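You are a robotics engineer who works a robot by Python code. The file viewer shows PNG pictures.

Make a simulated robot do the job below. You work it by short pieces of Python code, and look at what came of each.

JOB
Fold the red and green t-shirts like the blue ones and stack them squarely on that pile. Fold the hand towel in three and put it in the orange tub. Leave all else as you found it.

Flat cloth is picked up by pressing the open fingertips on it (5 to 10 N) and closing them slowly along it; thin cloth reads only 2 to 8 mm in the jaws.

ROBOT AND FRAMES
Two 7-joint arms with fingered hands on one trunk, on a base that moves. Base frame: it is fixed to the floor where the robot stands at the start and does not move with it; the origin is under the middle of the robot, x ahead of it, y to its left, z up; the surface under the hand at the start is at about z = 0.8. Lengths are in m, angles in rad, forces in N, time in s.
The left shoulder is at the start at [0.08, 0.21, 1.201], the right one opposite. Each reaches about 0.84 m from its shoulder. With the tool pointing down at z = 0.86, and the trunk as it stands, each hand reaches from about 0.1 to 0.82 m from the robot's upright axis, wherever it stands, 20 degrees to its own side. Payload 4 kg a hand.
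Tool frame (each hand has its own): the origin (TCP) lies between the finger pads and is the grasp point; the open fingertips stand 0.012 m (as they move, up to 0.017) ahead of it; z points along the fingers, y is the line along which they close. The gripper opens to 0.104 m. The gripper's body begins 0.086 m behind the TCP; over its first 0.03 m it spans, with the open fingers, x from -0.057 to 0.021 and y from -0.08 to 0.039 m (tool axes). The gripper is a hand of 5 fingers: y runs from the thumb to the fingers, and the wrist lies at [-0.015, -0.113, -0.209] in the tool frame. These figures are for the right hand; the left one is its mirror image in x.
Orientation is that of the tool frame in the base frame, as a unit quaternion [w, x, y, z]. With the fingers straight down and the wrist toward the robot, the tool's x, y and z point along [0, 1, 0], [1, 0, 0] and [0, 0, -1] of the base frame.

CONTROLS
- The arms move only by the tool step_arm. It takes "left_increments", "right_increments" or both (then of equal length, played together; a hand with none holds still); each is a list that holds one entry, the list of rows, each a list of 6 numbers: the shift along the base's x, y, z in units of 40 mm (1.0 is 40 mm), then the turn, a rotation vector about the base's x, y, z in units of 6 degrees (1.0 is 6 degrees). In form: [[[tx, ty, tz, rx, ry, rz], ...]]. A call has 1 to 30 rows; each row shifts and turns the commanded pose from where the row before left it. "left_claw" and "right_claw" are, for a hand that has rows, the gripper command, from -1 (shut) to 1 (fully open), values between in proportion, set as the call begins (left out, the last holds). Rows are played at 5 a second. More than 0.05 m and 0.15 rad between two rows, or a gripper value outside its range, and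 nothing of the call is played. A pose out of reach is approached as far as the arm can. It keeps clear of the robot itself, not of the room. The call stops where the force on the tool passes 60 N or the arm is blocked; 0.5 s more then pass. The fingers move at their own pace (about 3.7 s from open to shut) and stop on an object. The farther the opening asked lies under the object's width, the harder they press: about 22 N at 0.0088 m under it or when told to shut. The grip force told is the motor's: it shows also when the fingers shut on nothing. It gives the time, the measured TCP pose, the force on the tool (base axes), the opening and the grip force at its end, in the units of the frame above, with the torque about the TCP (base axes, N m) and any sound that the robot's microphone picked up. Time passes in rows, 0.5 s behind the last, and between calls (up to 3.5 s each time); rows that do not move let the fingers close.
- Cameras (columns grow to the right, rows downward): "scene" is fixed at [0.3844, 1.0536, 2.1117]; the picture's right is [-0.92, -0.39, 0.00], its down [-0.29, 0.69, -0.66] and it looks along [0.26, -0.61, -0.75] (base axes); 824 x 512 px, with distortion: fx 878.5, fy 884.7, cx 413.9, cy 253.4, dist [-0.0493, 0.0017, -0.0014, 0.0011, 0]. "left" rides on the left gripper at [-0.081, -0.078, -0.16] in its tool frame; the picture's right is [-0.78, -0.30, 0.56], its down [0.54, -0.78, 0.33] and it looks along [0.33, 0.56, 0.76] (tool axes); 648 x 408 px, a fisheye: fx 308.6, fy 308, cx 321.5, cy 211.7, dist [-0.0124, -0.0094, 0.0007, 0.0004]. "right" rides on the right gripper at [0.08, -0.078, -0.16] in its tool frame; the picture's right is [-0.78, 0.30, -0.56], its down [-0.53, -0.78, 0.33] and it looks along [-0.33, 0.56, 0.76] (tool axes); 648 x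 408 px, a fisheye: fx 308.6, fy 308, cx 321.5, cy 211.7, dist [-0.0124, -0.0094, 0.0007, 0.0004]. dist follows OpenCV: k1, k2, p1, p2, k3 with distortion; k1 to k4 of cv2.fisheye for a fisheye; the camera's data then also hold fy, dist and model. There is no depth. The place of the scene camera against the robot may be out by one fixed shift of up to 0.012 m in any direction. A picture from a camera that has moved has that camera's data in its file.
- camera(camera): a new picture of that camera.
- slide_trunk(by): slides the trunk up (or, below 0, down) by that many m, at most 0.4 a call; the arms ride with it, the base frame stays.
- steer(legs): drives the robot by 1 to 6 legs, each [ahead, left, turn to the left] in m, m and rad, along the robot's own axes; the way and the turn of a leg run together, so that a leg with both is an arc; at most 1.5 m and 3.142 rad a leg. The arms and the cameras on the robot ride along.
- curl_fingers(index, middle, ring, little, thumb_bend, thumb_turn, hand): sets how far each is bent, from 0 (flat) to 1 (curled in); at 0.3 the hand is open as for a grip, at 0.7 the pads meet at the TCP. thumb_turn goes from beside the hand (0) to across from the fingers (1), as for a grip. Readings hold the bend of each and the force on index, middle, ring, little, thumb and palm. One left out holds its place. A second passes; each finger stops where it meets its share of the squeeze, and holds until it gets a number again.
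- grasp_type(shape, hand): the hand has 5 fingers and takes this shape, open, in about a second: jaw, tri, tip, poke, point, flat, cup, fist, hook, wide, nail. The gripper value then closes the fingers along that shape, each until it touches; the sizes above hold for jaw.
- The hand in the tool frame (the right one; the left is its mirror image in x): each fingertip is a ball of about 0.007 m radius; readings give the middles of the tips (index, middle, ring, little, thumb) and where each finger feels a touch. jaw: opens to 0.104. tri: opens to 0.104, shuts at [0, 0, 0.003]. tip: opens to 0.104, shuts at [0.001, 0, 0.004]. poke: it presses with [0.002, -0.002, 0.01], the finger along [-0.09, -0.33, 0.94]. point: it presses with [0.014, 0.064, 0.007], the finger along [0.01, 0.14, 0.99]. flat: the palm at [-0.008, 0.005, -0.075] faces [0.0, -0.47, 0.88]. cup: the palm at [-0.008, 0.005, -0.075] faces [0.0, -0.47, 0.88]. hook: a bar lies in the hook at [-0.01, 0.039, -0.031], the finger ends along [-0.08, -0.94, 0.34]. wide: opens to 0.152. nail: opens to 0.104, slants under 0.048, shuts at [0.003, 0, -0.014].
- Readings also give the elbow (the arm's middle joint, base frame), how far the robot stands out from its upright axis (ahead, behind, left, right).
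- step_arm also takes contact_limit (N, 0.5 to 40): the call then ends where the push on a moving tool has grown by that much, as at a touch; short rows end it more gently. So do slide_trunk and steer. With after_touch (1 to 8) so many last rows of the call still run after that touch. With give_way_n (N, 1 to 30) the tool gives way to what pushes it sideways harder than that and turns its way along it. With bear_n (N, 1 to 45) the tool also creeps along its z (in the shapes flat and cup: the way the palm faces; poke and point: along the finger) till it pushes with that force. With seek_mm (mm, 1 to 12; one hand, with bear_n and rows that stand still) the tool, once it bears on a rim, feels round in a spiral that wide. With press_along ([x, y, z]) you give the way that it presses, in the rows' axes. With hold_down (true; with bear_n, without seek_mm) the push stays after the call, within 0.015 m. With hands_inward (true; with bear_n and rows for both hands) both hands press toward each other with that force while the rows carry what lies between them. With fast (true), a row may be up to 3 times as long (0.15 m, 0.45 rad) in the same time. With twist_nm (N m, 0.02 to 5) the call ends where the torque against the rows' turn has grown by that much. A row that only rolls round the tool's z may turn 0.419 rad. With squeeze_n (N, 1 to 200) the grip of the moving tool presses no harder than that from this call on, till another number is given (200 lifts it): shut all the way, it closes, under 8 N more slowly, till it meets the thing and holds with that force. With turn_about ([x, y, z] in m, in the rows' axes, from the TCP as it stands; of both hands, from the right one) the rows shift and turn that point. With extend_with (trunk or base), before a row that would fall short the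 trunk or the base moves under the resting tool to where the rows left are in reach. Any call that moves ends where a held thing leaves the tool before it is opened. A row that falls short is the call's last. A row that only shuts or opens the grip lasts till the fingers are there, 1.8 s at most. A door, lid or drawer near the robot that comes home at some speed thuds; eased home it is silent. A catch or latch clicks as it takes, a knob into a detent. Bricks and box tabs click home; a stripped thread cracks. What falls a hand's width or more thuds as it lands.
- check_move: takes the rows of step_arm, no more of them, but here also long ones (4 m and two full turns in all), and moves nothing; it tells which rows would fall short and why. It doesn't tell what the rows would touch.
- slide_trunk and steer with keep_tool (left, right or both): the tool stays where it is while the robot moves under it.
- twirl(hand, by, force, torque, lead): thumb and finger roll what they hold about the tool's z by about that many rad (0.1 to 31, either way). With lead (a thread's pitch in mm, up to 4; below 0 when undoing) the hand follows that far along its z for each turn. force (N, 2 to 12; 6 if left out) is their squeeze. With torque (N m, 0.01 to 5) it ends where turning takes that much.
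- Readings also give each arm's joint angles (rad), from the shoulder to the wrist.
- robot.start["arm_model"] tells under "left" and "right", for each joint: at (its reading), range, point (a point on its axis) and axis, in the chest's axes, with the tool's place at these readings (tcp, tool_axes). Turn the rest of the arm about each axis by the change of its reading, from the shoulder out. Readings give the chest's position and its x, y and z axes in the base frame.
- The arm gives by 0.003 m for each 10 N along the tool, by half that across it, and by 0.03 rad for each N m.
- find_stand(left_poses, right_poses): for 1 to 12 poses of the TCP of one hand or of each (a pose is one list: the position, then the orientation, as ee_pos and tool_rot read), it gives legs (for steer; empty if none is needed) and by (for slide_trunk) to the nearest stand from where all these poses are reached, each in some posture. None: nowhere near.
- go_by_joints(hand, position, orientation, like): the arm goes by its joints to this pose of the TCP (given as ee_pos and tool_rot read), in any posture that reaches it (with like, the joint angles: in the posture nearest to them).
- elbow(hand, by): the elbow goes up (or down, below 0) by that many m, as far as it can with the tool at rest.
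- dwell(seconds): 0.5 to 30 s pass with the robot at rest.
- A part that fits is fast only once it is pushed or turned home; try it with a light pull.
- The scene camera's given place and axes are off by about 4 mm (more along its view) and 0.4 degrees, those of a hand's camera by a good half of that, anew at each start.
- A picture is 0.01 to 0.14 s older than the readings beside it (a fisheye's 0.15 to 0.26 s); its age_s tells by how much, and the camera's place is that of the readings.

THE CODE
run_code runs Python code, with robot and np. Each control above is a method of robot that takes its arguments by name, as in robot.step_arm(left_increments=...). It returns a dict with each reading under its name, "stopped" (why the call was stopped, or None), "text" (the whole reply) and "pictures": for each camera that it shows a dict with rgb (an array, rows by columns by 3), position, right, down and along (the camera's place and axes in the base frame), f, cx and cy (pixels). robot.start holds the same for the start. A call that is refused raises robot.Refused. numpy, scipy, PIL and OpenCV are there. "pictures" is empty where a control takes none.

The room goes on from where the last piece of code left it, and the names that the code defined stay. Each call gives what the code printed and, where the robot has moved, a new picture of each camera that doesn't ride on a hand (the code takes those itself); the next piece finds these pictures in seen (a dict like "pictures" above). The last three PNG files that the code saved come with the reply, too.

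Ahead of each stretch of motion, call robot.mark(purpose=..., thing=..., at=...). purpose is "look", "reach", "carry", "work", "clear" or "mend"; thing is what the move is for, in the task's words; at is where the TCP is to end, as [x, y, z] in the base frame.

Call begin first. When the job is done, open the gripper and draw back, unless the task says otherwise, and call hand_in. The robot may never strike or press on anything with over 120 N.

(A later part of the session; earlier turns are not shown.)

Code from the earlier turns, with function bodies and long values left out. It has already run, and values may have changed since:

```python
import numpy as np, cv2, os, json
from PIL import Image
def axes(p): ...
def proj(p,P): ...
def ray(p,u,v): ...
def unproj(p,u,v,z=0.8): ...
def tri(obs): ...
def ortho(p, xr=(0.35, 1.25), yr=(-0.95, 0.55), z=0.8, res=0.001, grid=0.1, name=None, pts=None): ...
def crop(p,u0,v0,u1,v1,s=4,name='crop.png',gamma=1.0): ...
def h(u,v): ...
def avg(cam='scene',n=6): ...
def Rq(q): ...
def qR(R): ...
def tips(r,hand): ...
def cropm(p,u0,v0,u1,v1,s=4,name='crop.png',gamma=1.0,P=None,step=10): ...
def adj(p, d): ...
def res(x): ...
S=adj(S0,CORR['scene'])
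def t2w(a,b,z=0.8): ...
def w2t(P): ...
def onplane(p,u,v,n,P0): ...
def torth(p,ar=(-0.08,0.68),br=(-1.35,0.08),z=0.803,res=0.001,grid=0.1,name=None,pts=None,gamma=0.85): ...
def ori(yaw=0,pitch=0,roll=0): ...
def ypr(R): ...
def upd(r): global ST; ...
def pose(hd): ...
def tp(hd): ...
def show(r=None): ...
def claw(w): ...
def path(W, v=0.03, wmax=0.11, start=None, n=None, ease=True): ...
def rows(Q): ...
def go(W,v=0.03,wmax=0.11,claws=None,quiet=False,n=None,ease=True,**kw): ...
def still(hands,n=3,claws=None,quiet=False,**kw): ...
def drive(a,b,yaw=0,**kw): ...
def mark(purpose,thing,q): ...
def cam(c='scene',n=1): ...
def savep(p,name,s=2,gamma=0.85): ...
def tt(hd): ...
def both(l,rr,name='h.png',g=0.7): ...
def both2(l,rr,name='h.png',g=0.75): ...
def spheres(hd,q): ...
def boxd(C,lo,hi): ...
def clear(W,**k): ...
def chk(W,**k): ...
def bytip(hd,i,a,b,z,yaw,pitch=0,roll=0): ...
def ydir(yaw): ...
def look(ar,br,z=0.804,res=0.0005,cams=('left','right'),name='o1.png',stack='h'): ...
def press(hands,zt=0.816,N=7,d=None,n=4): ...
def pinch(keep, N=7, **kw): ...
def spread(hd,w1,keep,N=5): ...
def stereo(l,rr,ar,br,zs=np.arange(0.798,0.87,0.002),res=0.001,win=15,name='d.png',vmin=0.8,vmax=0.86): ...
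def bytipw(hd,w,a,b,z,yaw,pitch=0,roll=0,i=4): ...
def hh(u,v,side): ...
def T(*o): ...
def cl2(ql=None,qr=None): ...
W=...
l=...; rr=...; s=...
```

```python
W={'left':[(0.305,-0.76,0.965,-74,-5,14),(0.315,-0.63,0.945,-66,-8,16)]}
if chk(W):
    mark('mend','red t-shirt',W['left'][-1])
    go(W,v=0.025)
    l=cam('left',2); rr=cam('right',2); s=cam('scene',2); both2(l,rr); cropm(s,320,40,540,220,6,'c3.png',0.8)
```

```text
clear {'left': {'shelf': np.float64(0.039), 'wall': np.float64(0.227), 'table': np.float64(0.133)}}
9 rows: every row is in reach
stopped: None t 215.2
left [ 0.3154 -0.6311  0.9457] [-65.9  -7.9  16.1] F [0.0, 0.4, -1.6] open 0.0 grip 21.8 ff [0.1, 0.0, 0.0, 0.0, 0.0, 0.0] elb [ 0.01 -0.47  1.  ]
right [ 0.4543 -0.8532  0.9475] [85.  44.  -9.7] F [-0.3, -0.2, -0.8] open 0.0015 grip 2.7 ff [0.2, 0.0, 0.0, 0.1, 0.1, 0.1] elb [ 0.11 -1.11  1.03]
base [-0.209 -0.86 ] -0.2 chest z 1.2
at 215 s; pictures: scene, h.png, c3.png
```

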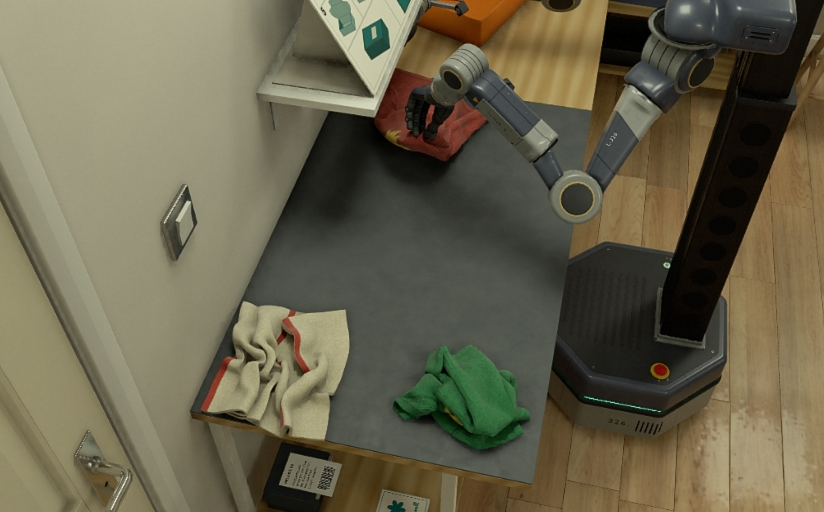

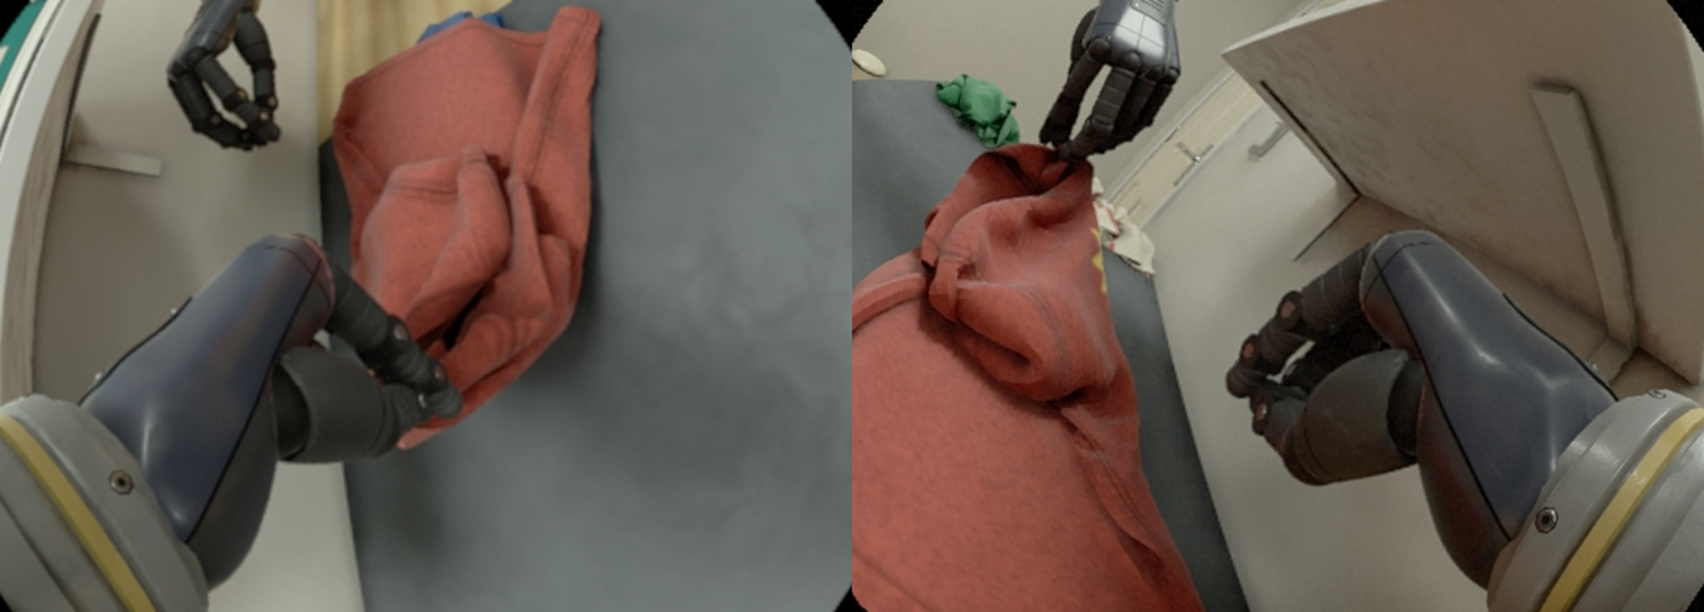

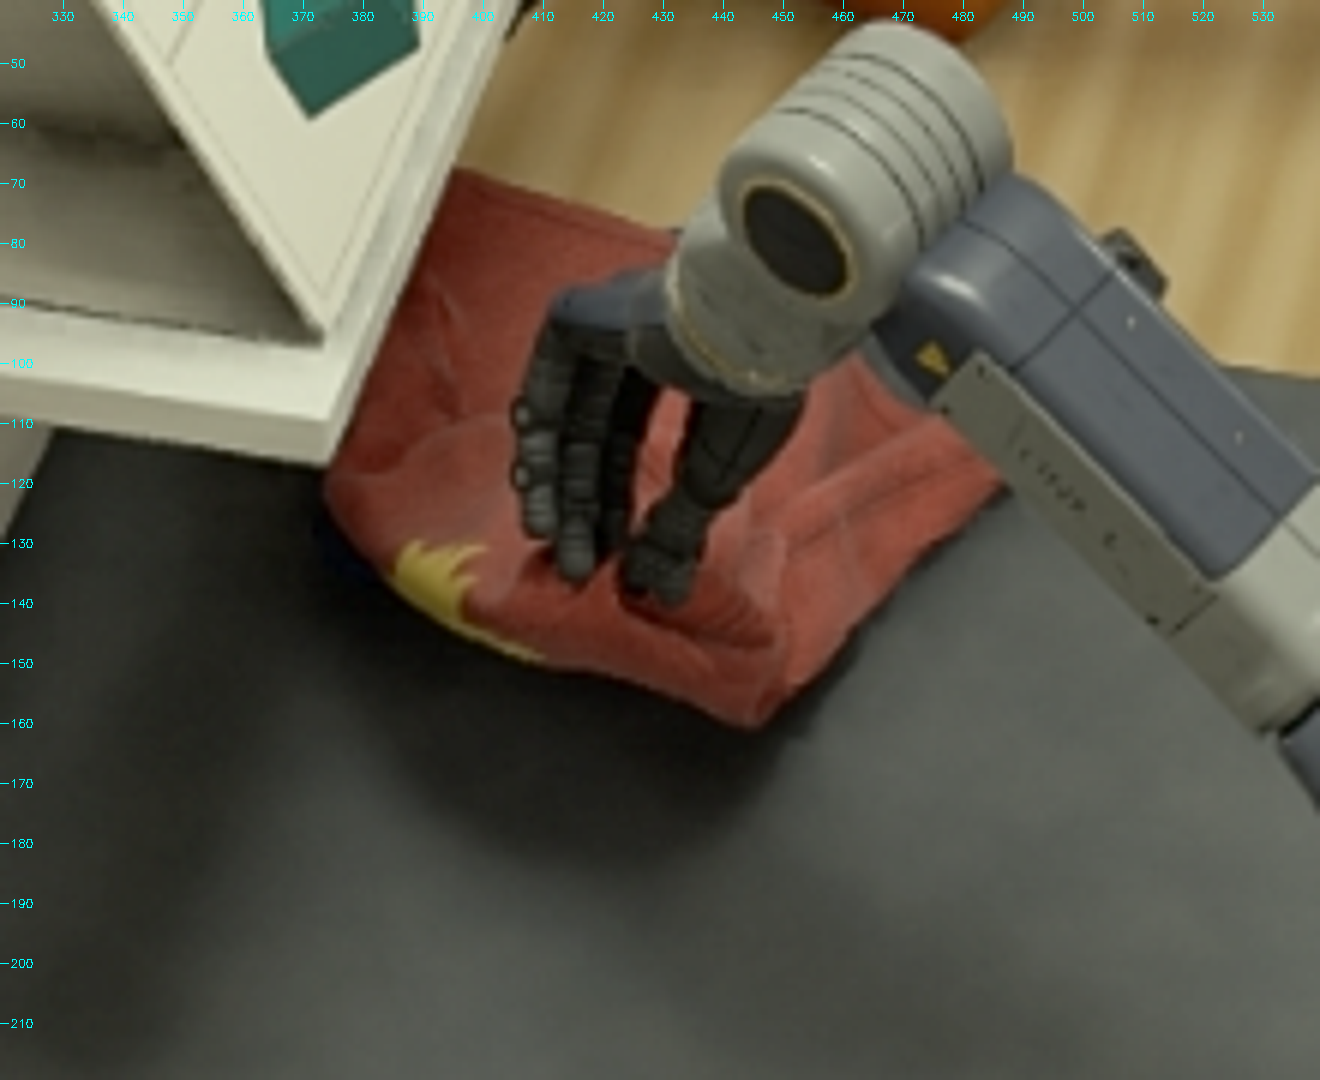

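```python
cropm(l,240,0,460,310,4,'c1.png',0.7)
cropm(rr,30,80,290,400,4,'c2.png',0.7)
```

```text
at 215 s; pictures: c1.png, c2.png
```

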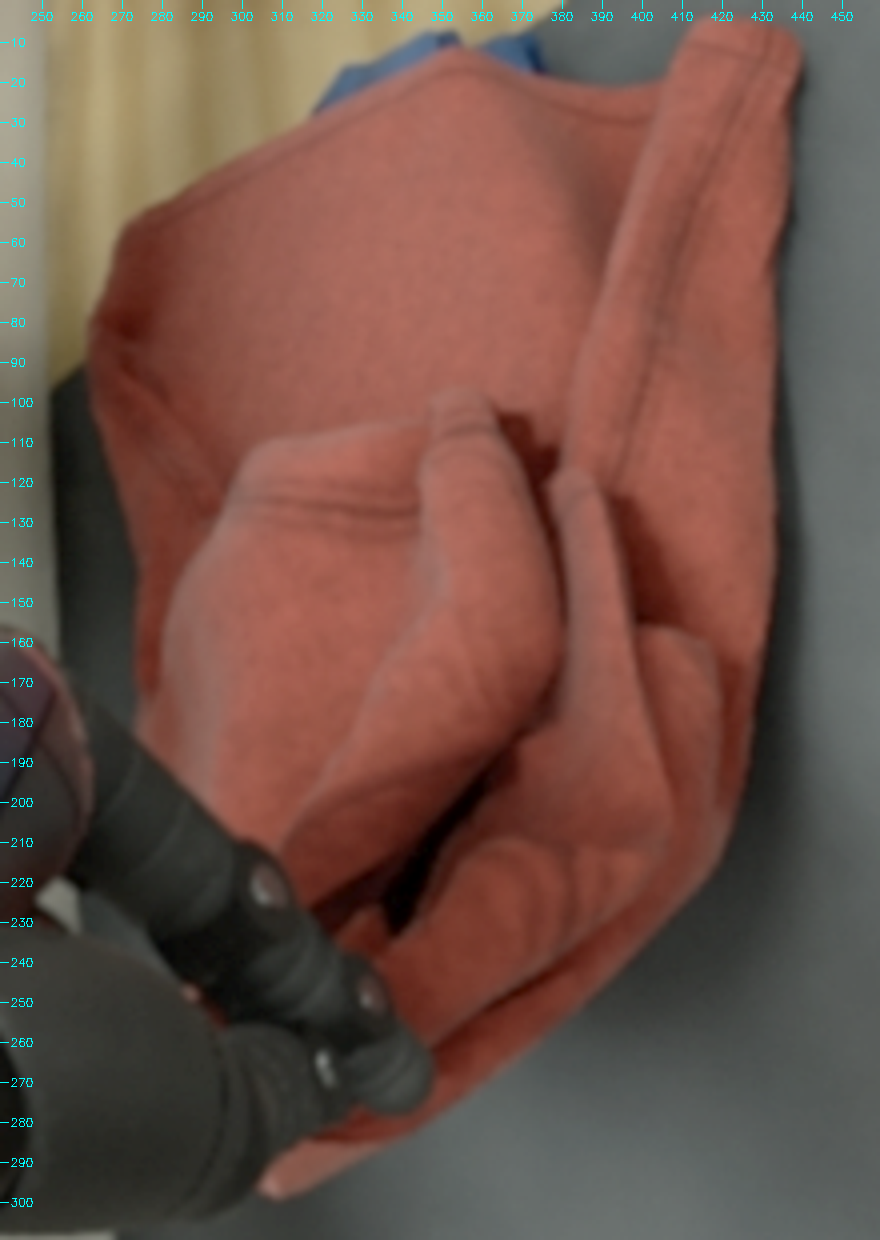

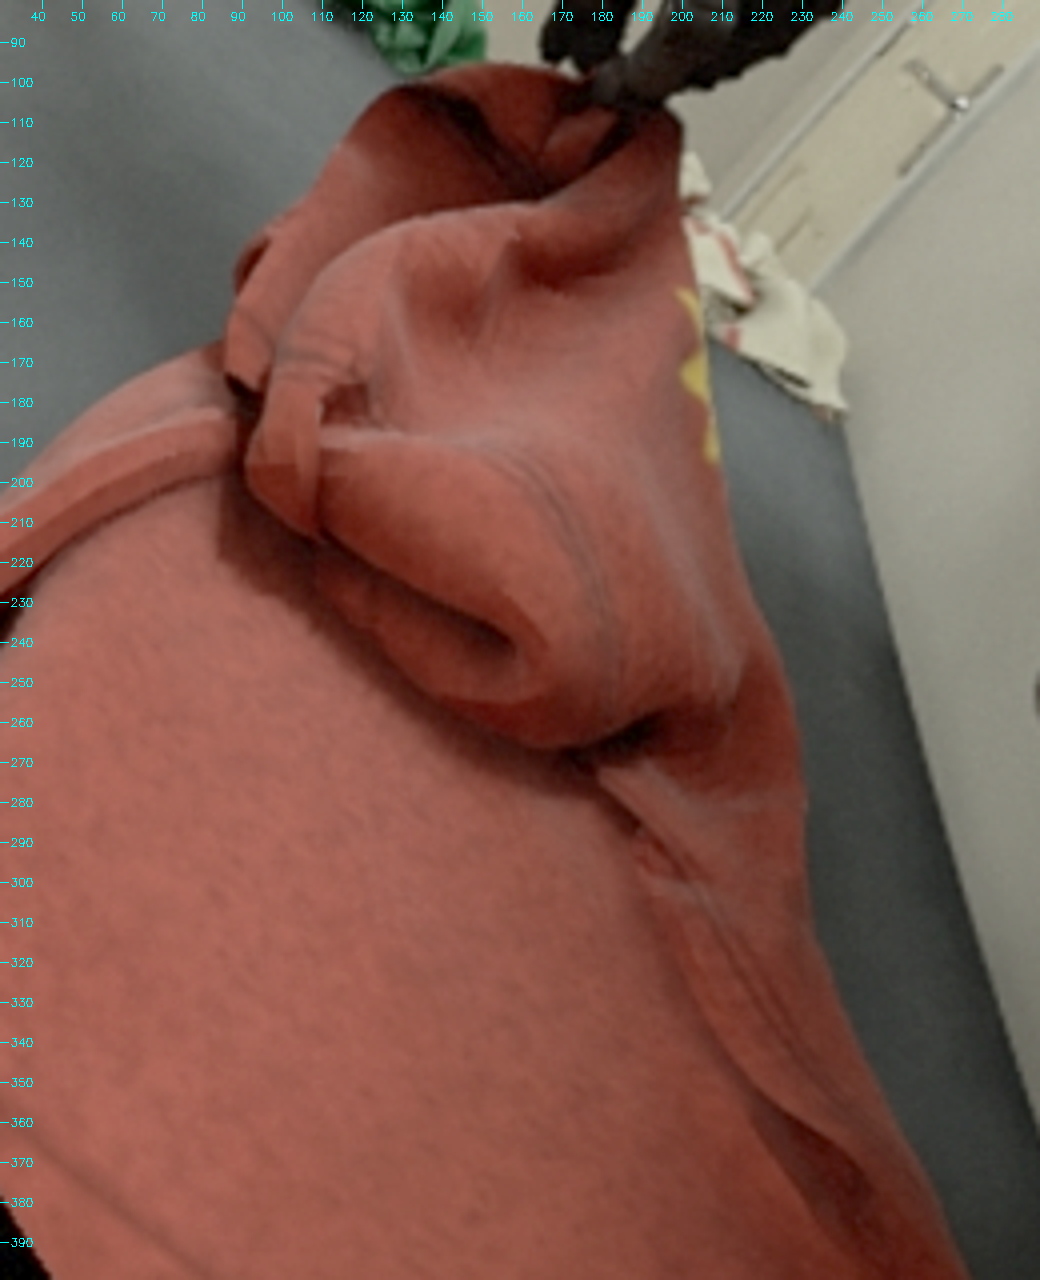

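```python
def epi(p,u,v,q,zs):
    P=np.array([unproj(p,u,v,z) for z in zs]); return np.c_[w2t(P).round(3),proj(q,P).round(0)]
zs=np.arange(0.84,0.911,0.01)
for uv in [(355,99),(354,107),(346,126),(302,124),(378,160),(383,118)]:
    print(uv); print(epi(l,*uv,rr,zs))
```

```text
(355, 99)
[[  0.343  -0.807   0.84   99.    254.   ]
 [  0.337  -0.799   0.85  100.    235.   ]
 [  0.33   -0.792   0.86  101.    216.   ]
 [  0.323  -0.785   0.87  102.    197.   ]
 [  0.317  -0.777   0.88  104.    179.   ]
 [  0.31   -0.77    0.89  107.    160.   ]
 [  0.304  -0.762   0.9   110.    143.   ]
 [  0.297  -0.755   0.91  114.    126.   ]]
(354, 107)
[[  0.347  -0.798   0.84  106.    250.   ]
 [  0.34   -0.791   0.85  106.    232.   ]
 [  0.333  -0.784   0.86  107.    213.   ]
 [  0.326  -0.777   0.87  108.    195.   ]
 [  0.32   -0.77    0.88  110.    177.   ]
 [  0.313  -0.763   0.89  112.    160.   ]
 [  0.306  -0.756   0.9   115.    142.   ]
 [  0.3    -0.749   0.91  118.    126.   ]]
(346, 126)
[[  0.362  -0.78    0.84  126.    248.   ]
 [  0.355  -0.774   0.85  125.    231.   ]
 [  0.347  -0.768   0.86  125.    214.   ]
 [  0.34   -0.762   0.87  126.    197.   ]
 [  0.333  -0.755   0.88  127.    180.   ]
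 [  0.325  -0.749   0.89  128.    163.   ]
 [  0.318  -0.743   0.9   130.    147.   ]
 [  0.31   -0.736   0.91  131.    130.   ]]
(302, 124)
[[  0.43   -0.815   0.84  190.    314.   ]
 [  0.419  -0.807   0.85  186.    295.   ]
 [  0.409  -0.799   0.86  183.    275.   ]
 [  0.399  -0.792   0.87  179.    255.   ]
 [  0.389  -0.784   0.88  176.    234.   ]
 [  0.379  -0.776   0.89  174.    214.   ]
 [  0.369  -0.769   0.9   172.    193.   ]
 [  0.359  -0.761   0.91  170.    173.   ]]
(378, 160)
[[  0.33   -0.728   0.84  112.    200.   ]
 [  0.324  -0.724   0.85  113.    187.   ]
 [  0.318  -0.72    0.86  114.    174.   ]
 [  0.312  -0.716   0.87  116.    161.   ]
 [  0.306  -0.712   0.88  118.    147.   ]
 [  0.3    -0.707   0.89  120.    134.   ]
 [  0.294  -0.703   0.9   122.    121.   ]
 [  0.288  -0.699   0.91  124.    109.   ]]
(383, 118)
[[  0.315  -0.769   0.84   85.    210.   ]
 [  0.309  -0.763   0.85   87.    195.   ]
 [  0.304  -0.757   0.86   89.    179.   ]
 [  0.298  -0.751   0.87   92.    164.   ]
 [  0.293  -0.746   0.88   95.    149.   ]
 [  0.287  -0.74    0.89   99.    134.   ]
 [  0.282  -0.734   0.9   103.    120.   ]
 [  0.277  -0.728   0.91  107.    106.   ]]
at 215 s; pictures: none, as the robot has not moved
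```

```python
mark('mend','red t-shirt',(0.315,-0.45,0.945))
drive(-0.209,-0.68,0)
l=cam('left',2); rr=cam('right',2); s=cam('scene',2); both2(l,rr); cropm(s,300,60,540,280,5,'c3.png',0.8)
```

```text
stopped: None t 217.5
left [ 0.3136 -0.4516  0.9451] [-65.6  -8.1  16. ] F [0.2, -0.2, -0.6] open 0.0 grip 22.4 ff [0.1, 0.0, 0.0, 0.0, 0.0, 0.0] elb [ 0.01 -0.29  1.  ]
right [ 0.4544 -0.6723  0.9476] [85.4 44.1 -9.7] F [0.9, -0.1, 0.2] open 0.0012 grip 2.6 ff [0.0, 0.0, 0.0, 0.1, 0.1, 0.0] elb [ 0.11 -0.94  1.03]
base [-0.209 -0.68 ] 0.2 chest z 1.2
at 217 s; pictures: scene, h.png, c3.png
```

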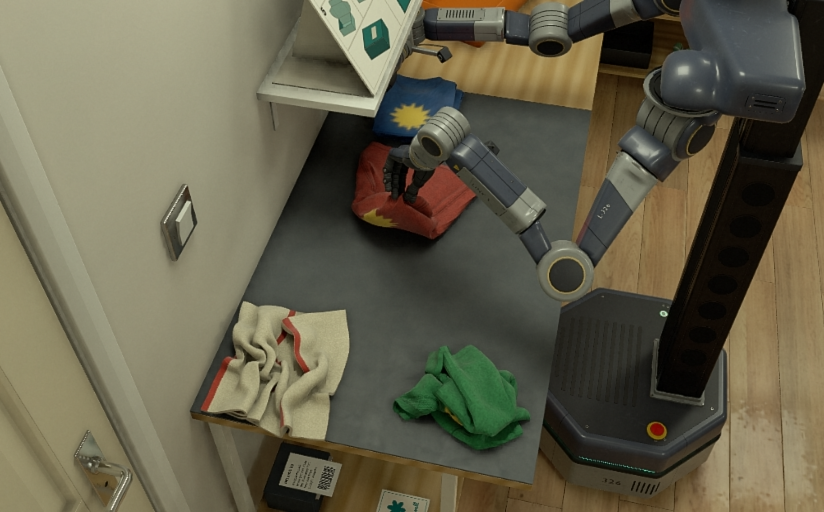

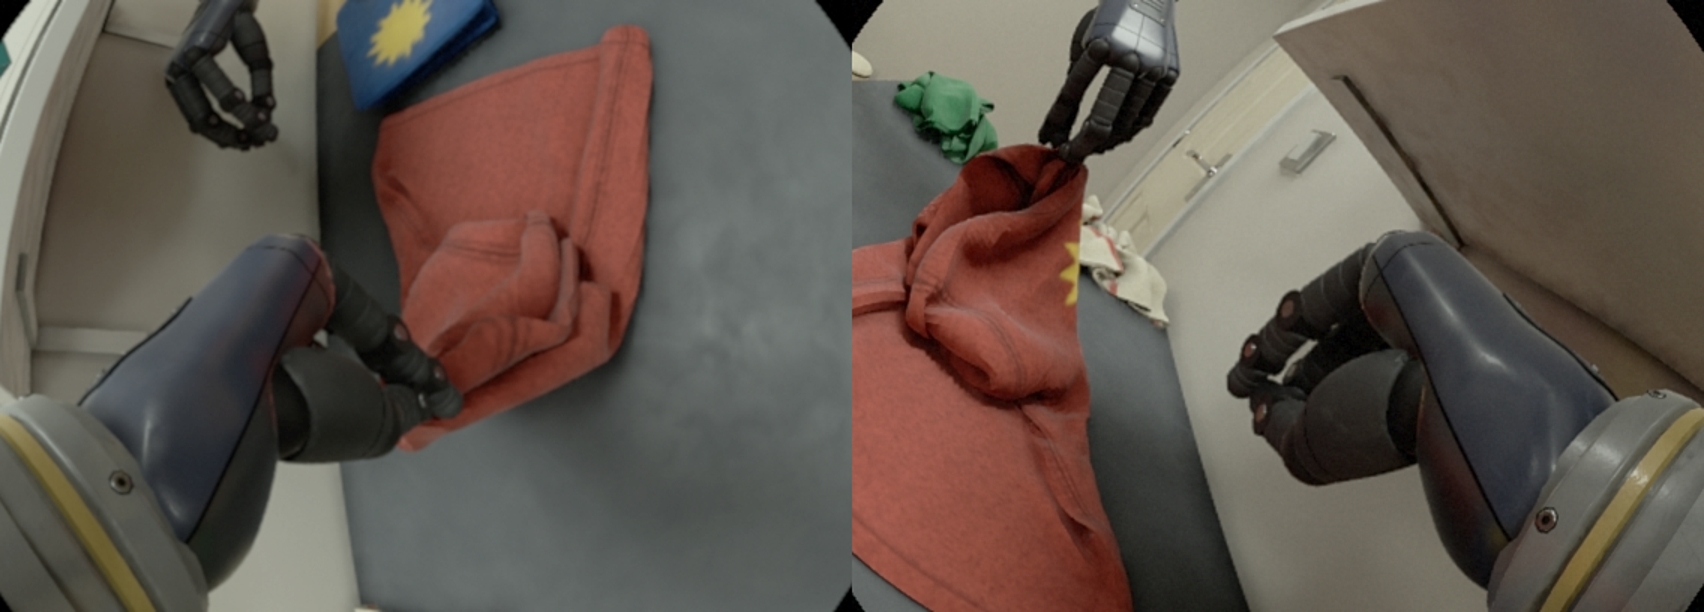

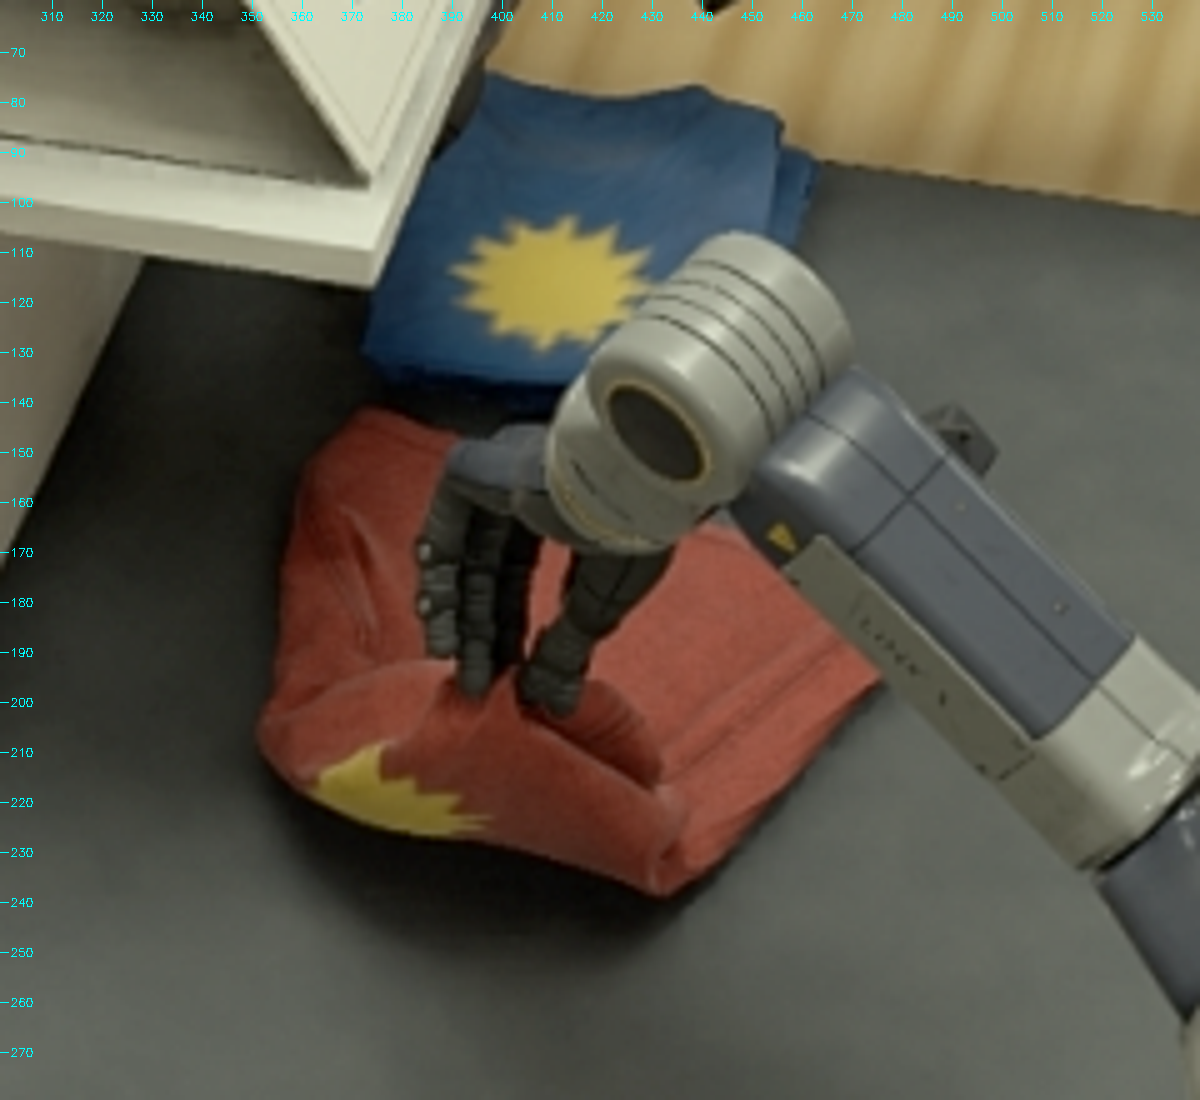

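```python
cropm(l,270,110,470,310,6,'c1.png',0.7)
cropm(rr,50,80,230,290,6,'c2.png',0.7)
A=torth(Sc if 'Sc' in globals() else S,ar=(0.2,0.52),br=(-1.05,-0.70),z=0.83,res=0.0005,grid=0.05,gamma=0.6)
B=torth(s,ar=(0.2,0.52),br=(-1.05,-0.70),z=0.83,res=0.0005,grid=0.05,gamma=0.6)
Image.fromarray(np.hstack([A,B])).save('o1.png')
```

```text
at 217 s; pictures: c1.png, c2.png, o1.png
```

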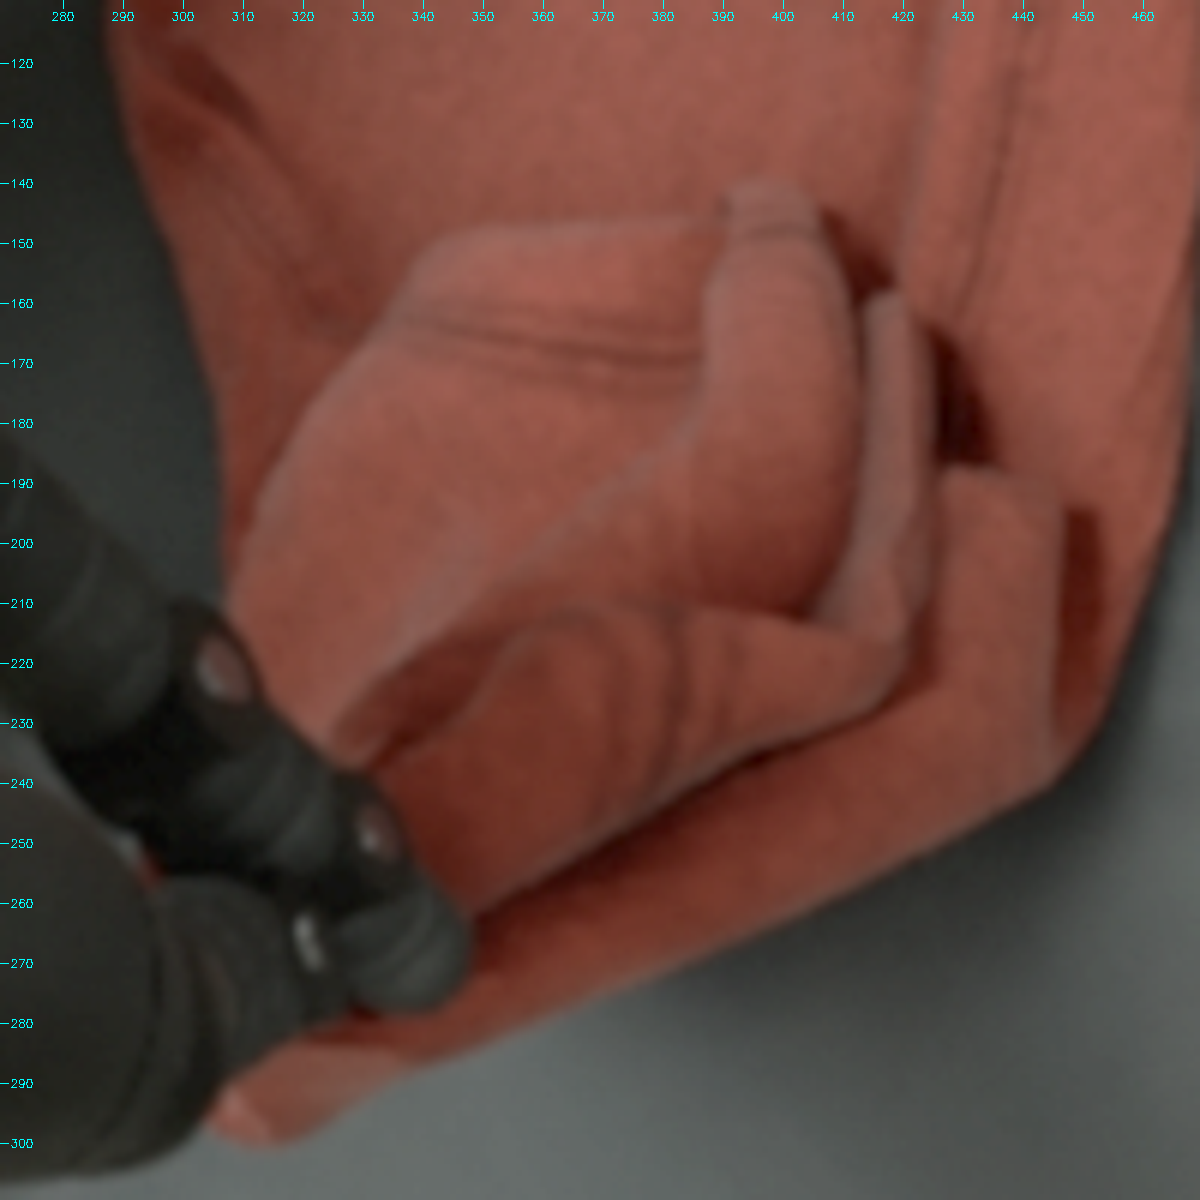

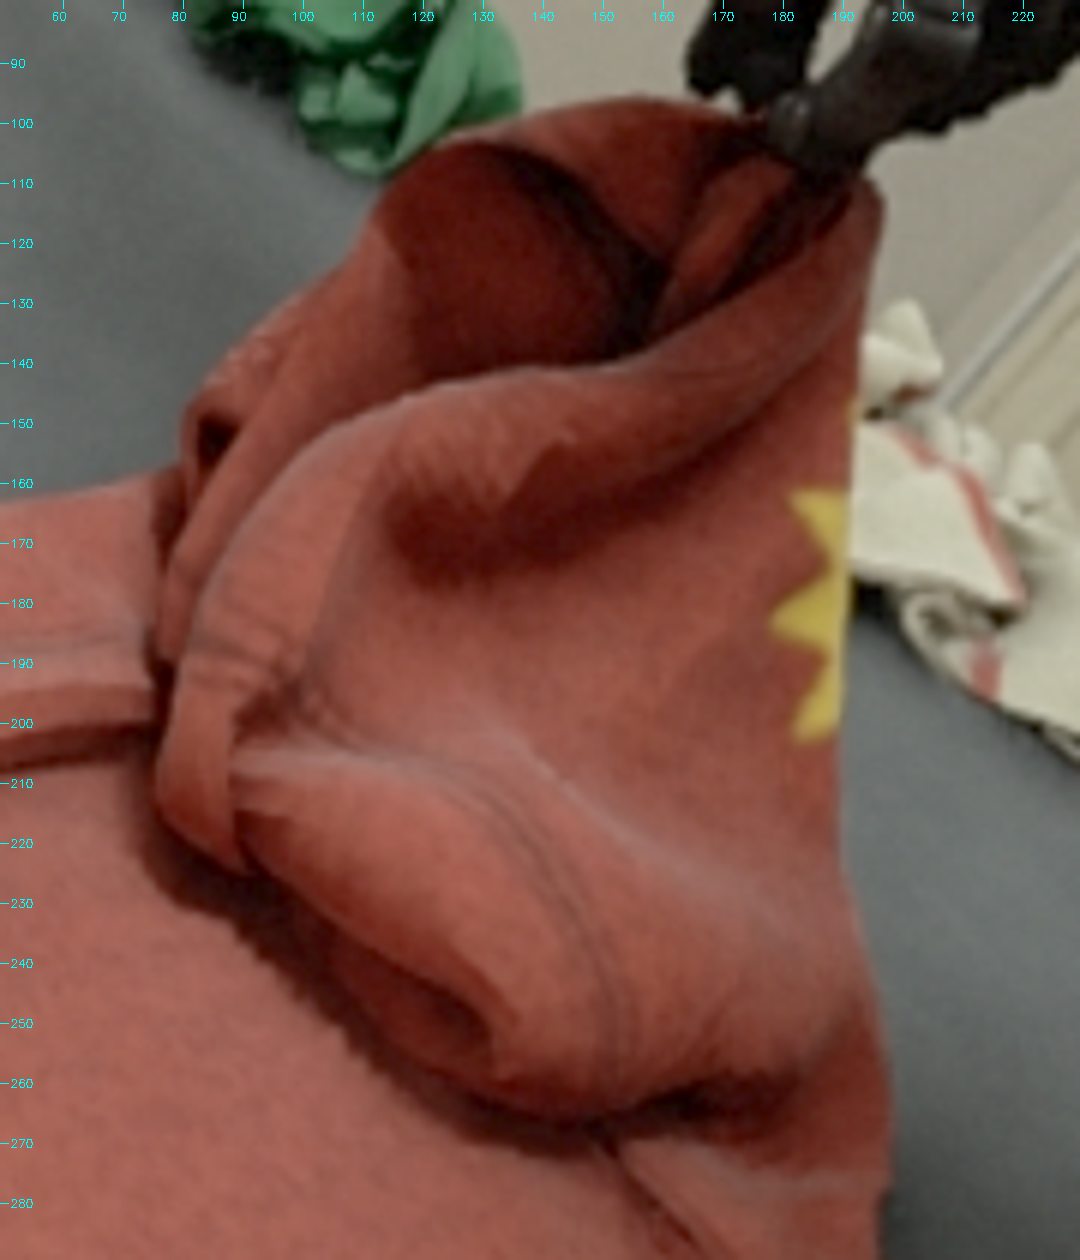

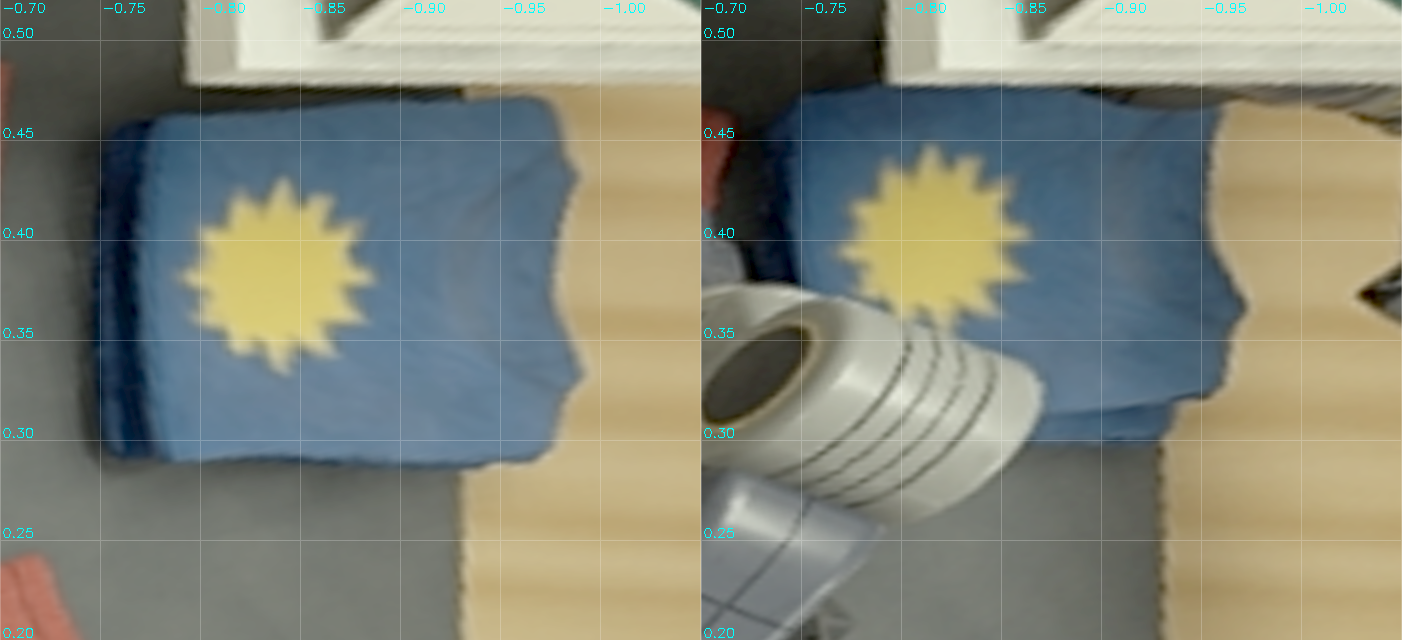

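```python
print('seam on ridge',T((l,398,148),(rr,87,187)))
print('seam mid',T((l,360,167),(rr,135,217)))
zs=np.arange(0.82,0.911,0.01)
for uv in [(398,170),(395,190),(375,200),(350,210),(418,165),(435,190)]:
    print(uv); print(epi(l,*uv,rr,zs))
```

```text
seam on ridge (array([ 0.3028, -0.553 ,  0.8386]), [0.0017, 0.0017])
seam mid (array([ 0.3558, -0.5488,  0.8382]), [0.003, 0.003])
(398, 170)
[[  0.319  -0.538   0.82   98.    205.   ]
 [  0.314  -0.535   0.83   99.    193.   ]
 [  0.309  -0.531   0.84  101.    181.   ]
 [  0.303  -0.528   0.85  103.    169.   ]
 [  0.298  -0.524   0.86  105.    157.   ]
 [  0.293  -0.521   0.87  107.    145.   ]
 [  0.288  -0.518   0.88  109.    133.   ]
 [  0.282  -0.514   0.89  112.    122.   ]
 [  0.277  -0.511   0.9   115.    110.   ]
 [  0.272  -0.507   0.91  118.     98.   ]]
(395, 190)
[[  0.327  -0.519   0.82  109.    201.   ]
 [  0.321  -0.517   0.83  110.    190.   ]
 [  0.316  -0.514   0.84  111.    179.   ]
 [  0.31   -0.511   0.85  113.    168.   ]
 [  0.305  -0.508   0.86  114.    156.   ]
 [  0.299  -0.506   0.87  116.    145.   ]
 [  0.294  -0.503   0.88  118.    134.   ]
 [  0.288  -0.5     0.89  120.    122.   ]
 [  0.282  -0.497   0.9   122.    111.   ]
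 [  0.277  -0.495   0.91  125.    100.   ]]
(375, 200)
[[  0.353  -0.515   0.82  129.    213.   ]
 [  0.346  -0.513   0.83  129.    202.   ]
 [  0.34   -0.51    0.84  129.    191.   ]
 [  0.333  -0.508   0.85  130.    179.   ]
 [  0.327  -0.505   0.86  130.    168.   ]
 [  0.32   -0.502   0.87  131.    156.   ]
 [  0.314  -0.5     0.88  132.    144.   ]
 [  0.307  -0.497   0.89  134.    132.   ]
 [  0.301  -0.495   0.9   135.    121.   ]
 [  0.294  -0.492   0.91  137.    109.   ]]
(350, 210)
[[  0.387  -0.513   0.82  154.    229.   ]
 [  0.38   -0.51    0.83  154.    218.   ]
 [  0.372  -0.508   0.84  153.    207.   ]
 [  0.364  -0.505   0.85  152.    195.   ]
 [  0.356  -0.503   0.86  152.    183.   ]
 [  0.348  -0.5     0.87  152.    171.   ]
 [  0.341  -0.498   0.88  152.    159.   ]
 [  0.333  -0.495   0.89  152.    146.   ]
 [  0.325  -0.493   0.9   152.    134.   ]
 [  0.317  -0.49    0.91  153.    122.   ]]
(418, 165)
[[  0.296  -0.536   0.82   82.    191.   ]
 [  0.292  -0.533   0.83   84.    180.   ]
 [  0.287  -0.53    0.84   86.    168.   ]
 [  0.283  -0.526   0.85   88.    157.   ]
 [  0.279  -0.523   0.86   91.    146.   ]
 [  0.274  -0.519   0.87   94.    134.   ]
 [  0.27   -0.516   0.88   97.    123.   ]
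 [  0.265  -0.513   0.89  100.    112.   ]
 [  0.261  -0.509   0.9   104.    101.   ]
 [  0.257  -0.506   0.91  108.     90.   ]]
(435, 190)
[[  0.284  -0.508   0.82   83.    175.   ]
 [  0.28   -0.505   0.83   85.    165.   ]
 [  0.276  -0.503   0.84   87.    155.   ]
 [  0.272  -0.501   0.85   90.    144.   ]
 [  0.268  -0.499   0.86   93.    134.   ]
 [  0.264  -0.496   0.87   95.    124.   ]
 [  0.26   -0.494   0.88   98.    114.   ]
 [  0.257  -0.492   0.89  102.    104.   ]
 [  0.253  -0.489   0.9   105.     94.   ]
 [  0.249  -0.487   0.91  108.     84.   ]]
at 217 s; pictures: none, as the robot has not moved
```

```python
W={'left':[(0.306,-0.365,0.905,-60,-8,14),(0.297,-0.29,0.84,-55,-8,10)]}
if chk(W):
    mark('mend','red t-shirt',W['left'][-1])
    go(W,v=0.025)
    l=cam('left',2); rr=cam('right',2); s=cam('scene',2); both2(l,rr); cropm(s,280,120,520,350,5,'c3.png',0.8)
```

```text
clear {'left': {'shelf': np.float64(0.048), 'wall': np.float64(0.228), 'table': np.float64(0.026)}}
8 rows: every row is in reach
stopped: None t 219.7
left [ 0.2964 -0.2895  0.8394] [-55.3  -8.   10.2] F [-0.4, 0.0, 0.2] open 0.0 grip 22.0 ff [0.1, 0.0, 0.0, 0.0, 0.0, 0.0] elb [-0.06 -0.28  0.98]
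right [ 0.4545 -0.6723  0.9476] [85.3 44.  -9.6] F [0.9, 0.2, 0.3] open 0.0019 grip 0.1 ff [0.0, 0.0, 0.0, 0.0, 0.0, 0.0] elb [ 0.11 -0.94  1.03]
base [-0.209 -0.68 ] 0.2 chest z 1.2003
at 220 s; pictures: scene, h.png, c3.png
```

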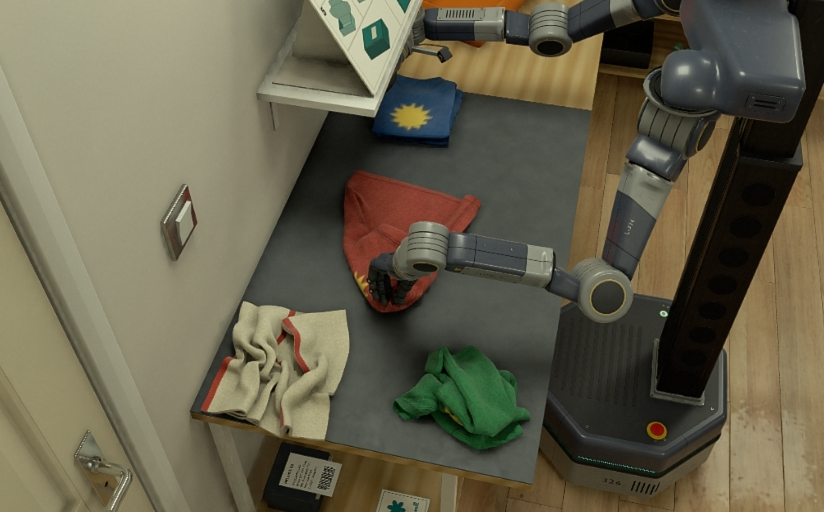

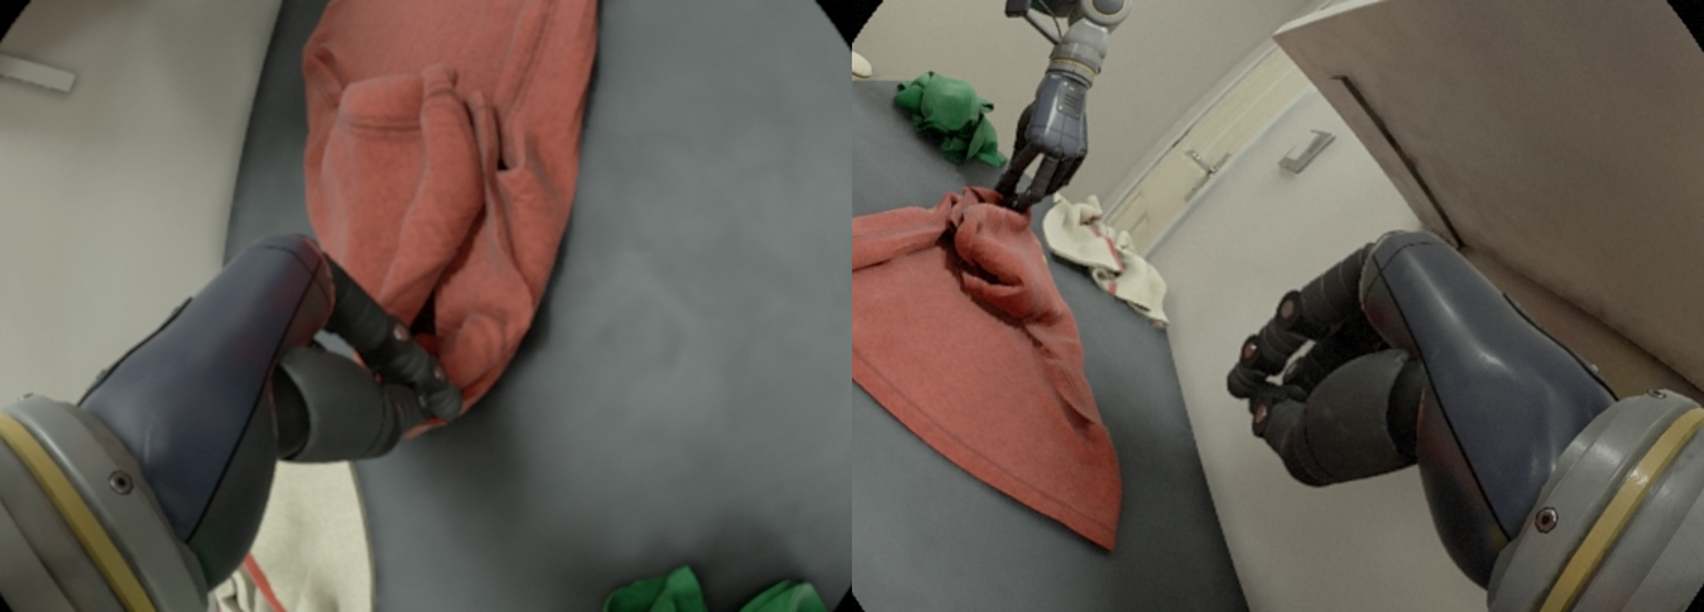

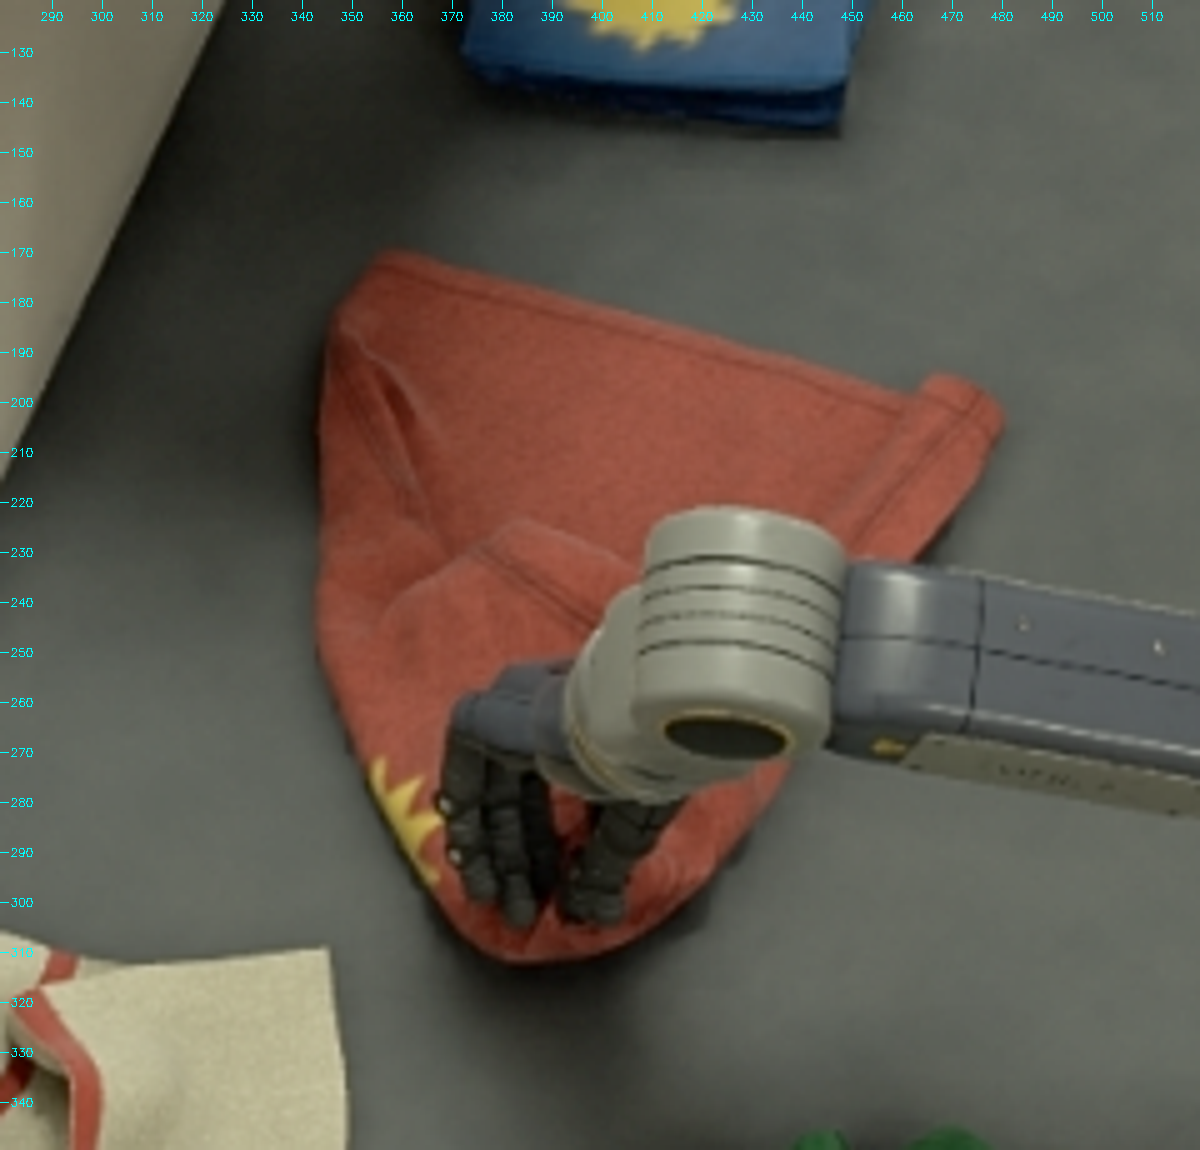

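```python
cropm(l,230,20,450,300,4,'c1.png',0.7)
cropm(rr,50,105,210,250,7,'c2.png',0.7)
```

```text
at 220 s; pictures: c1.png, c2.png
```

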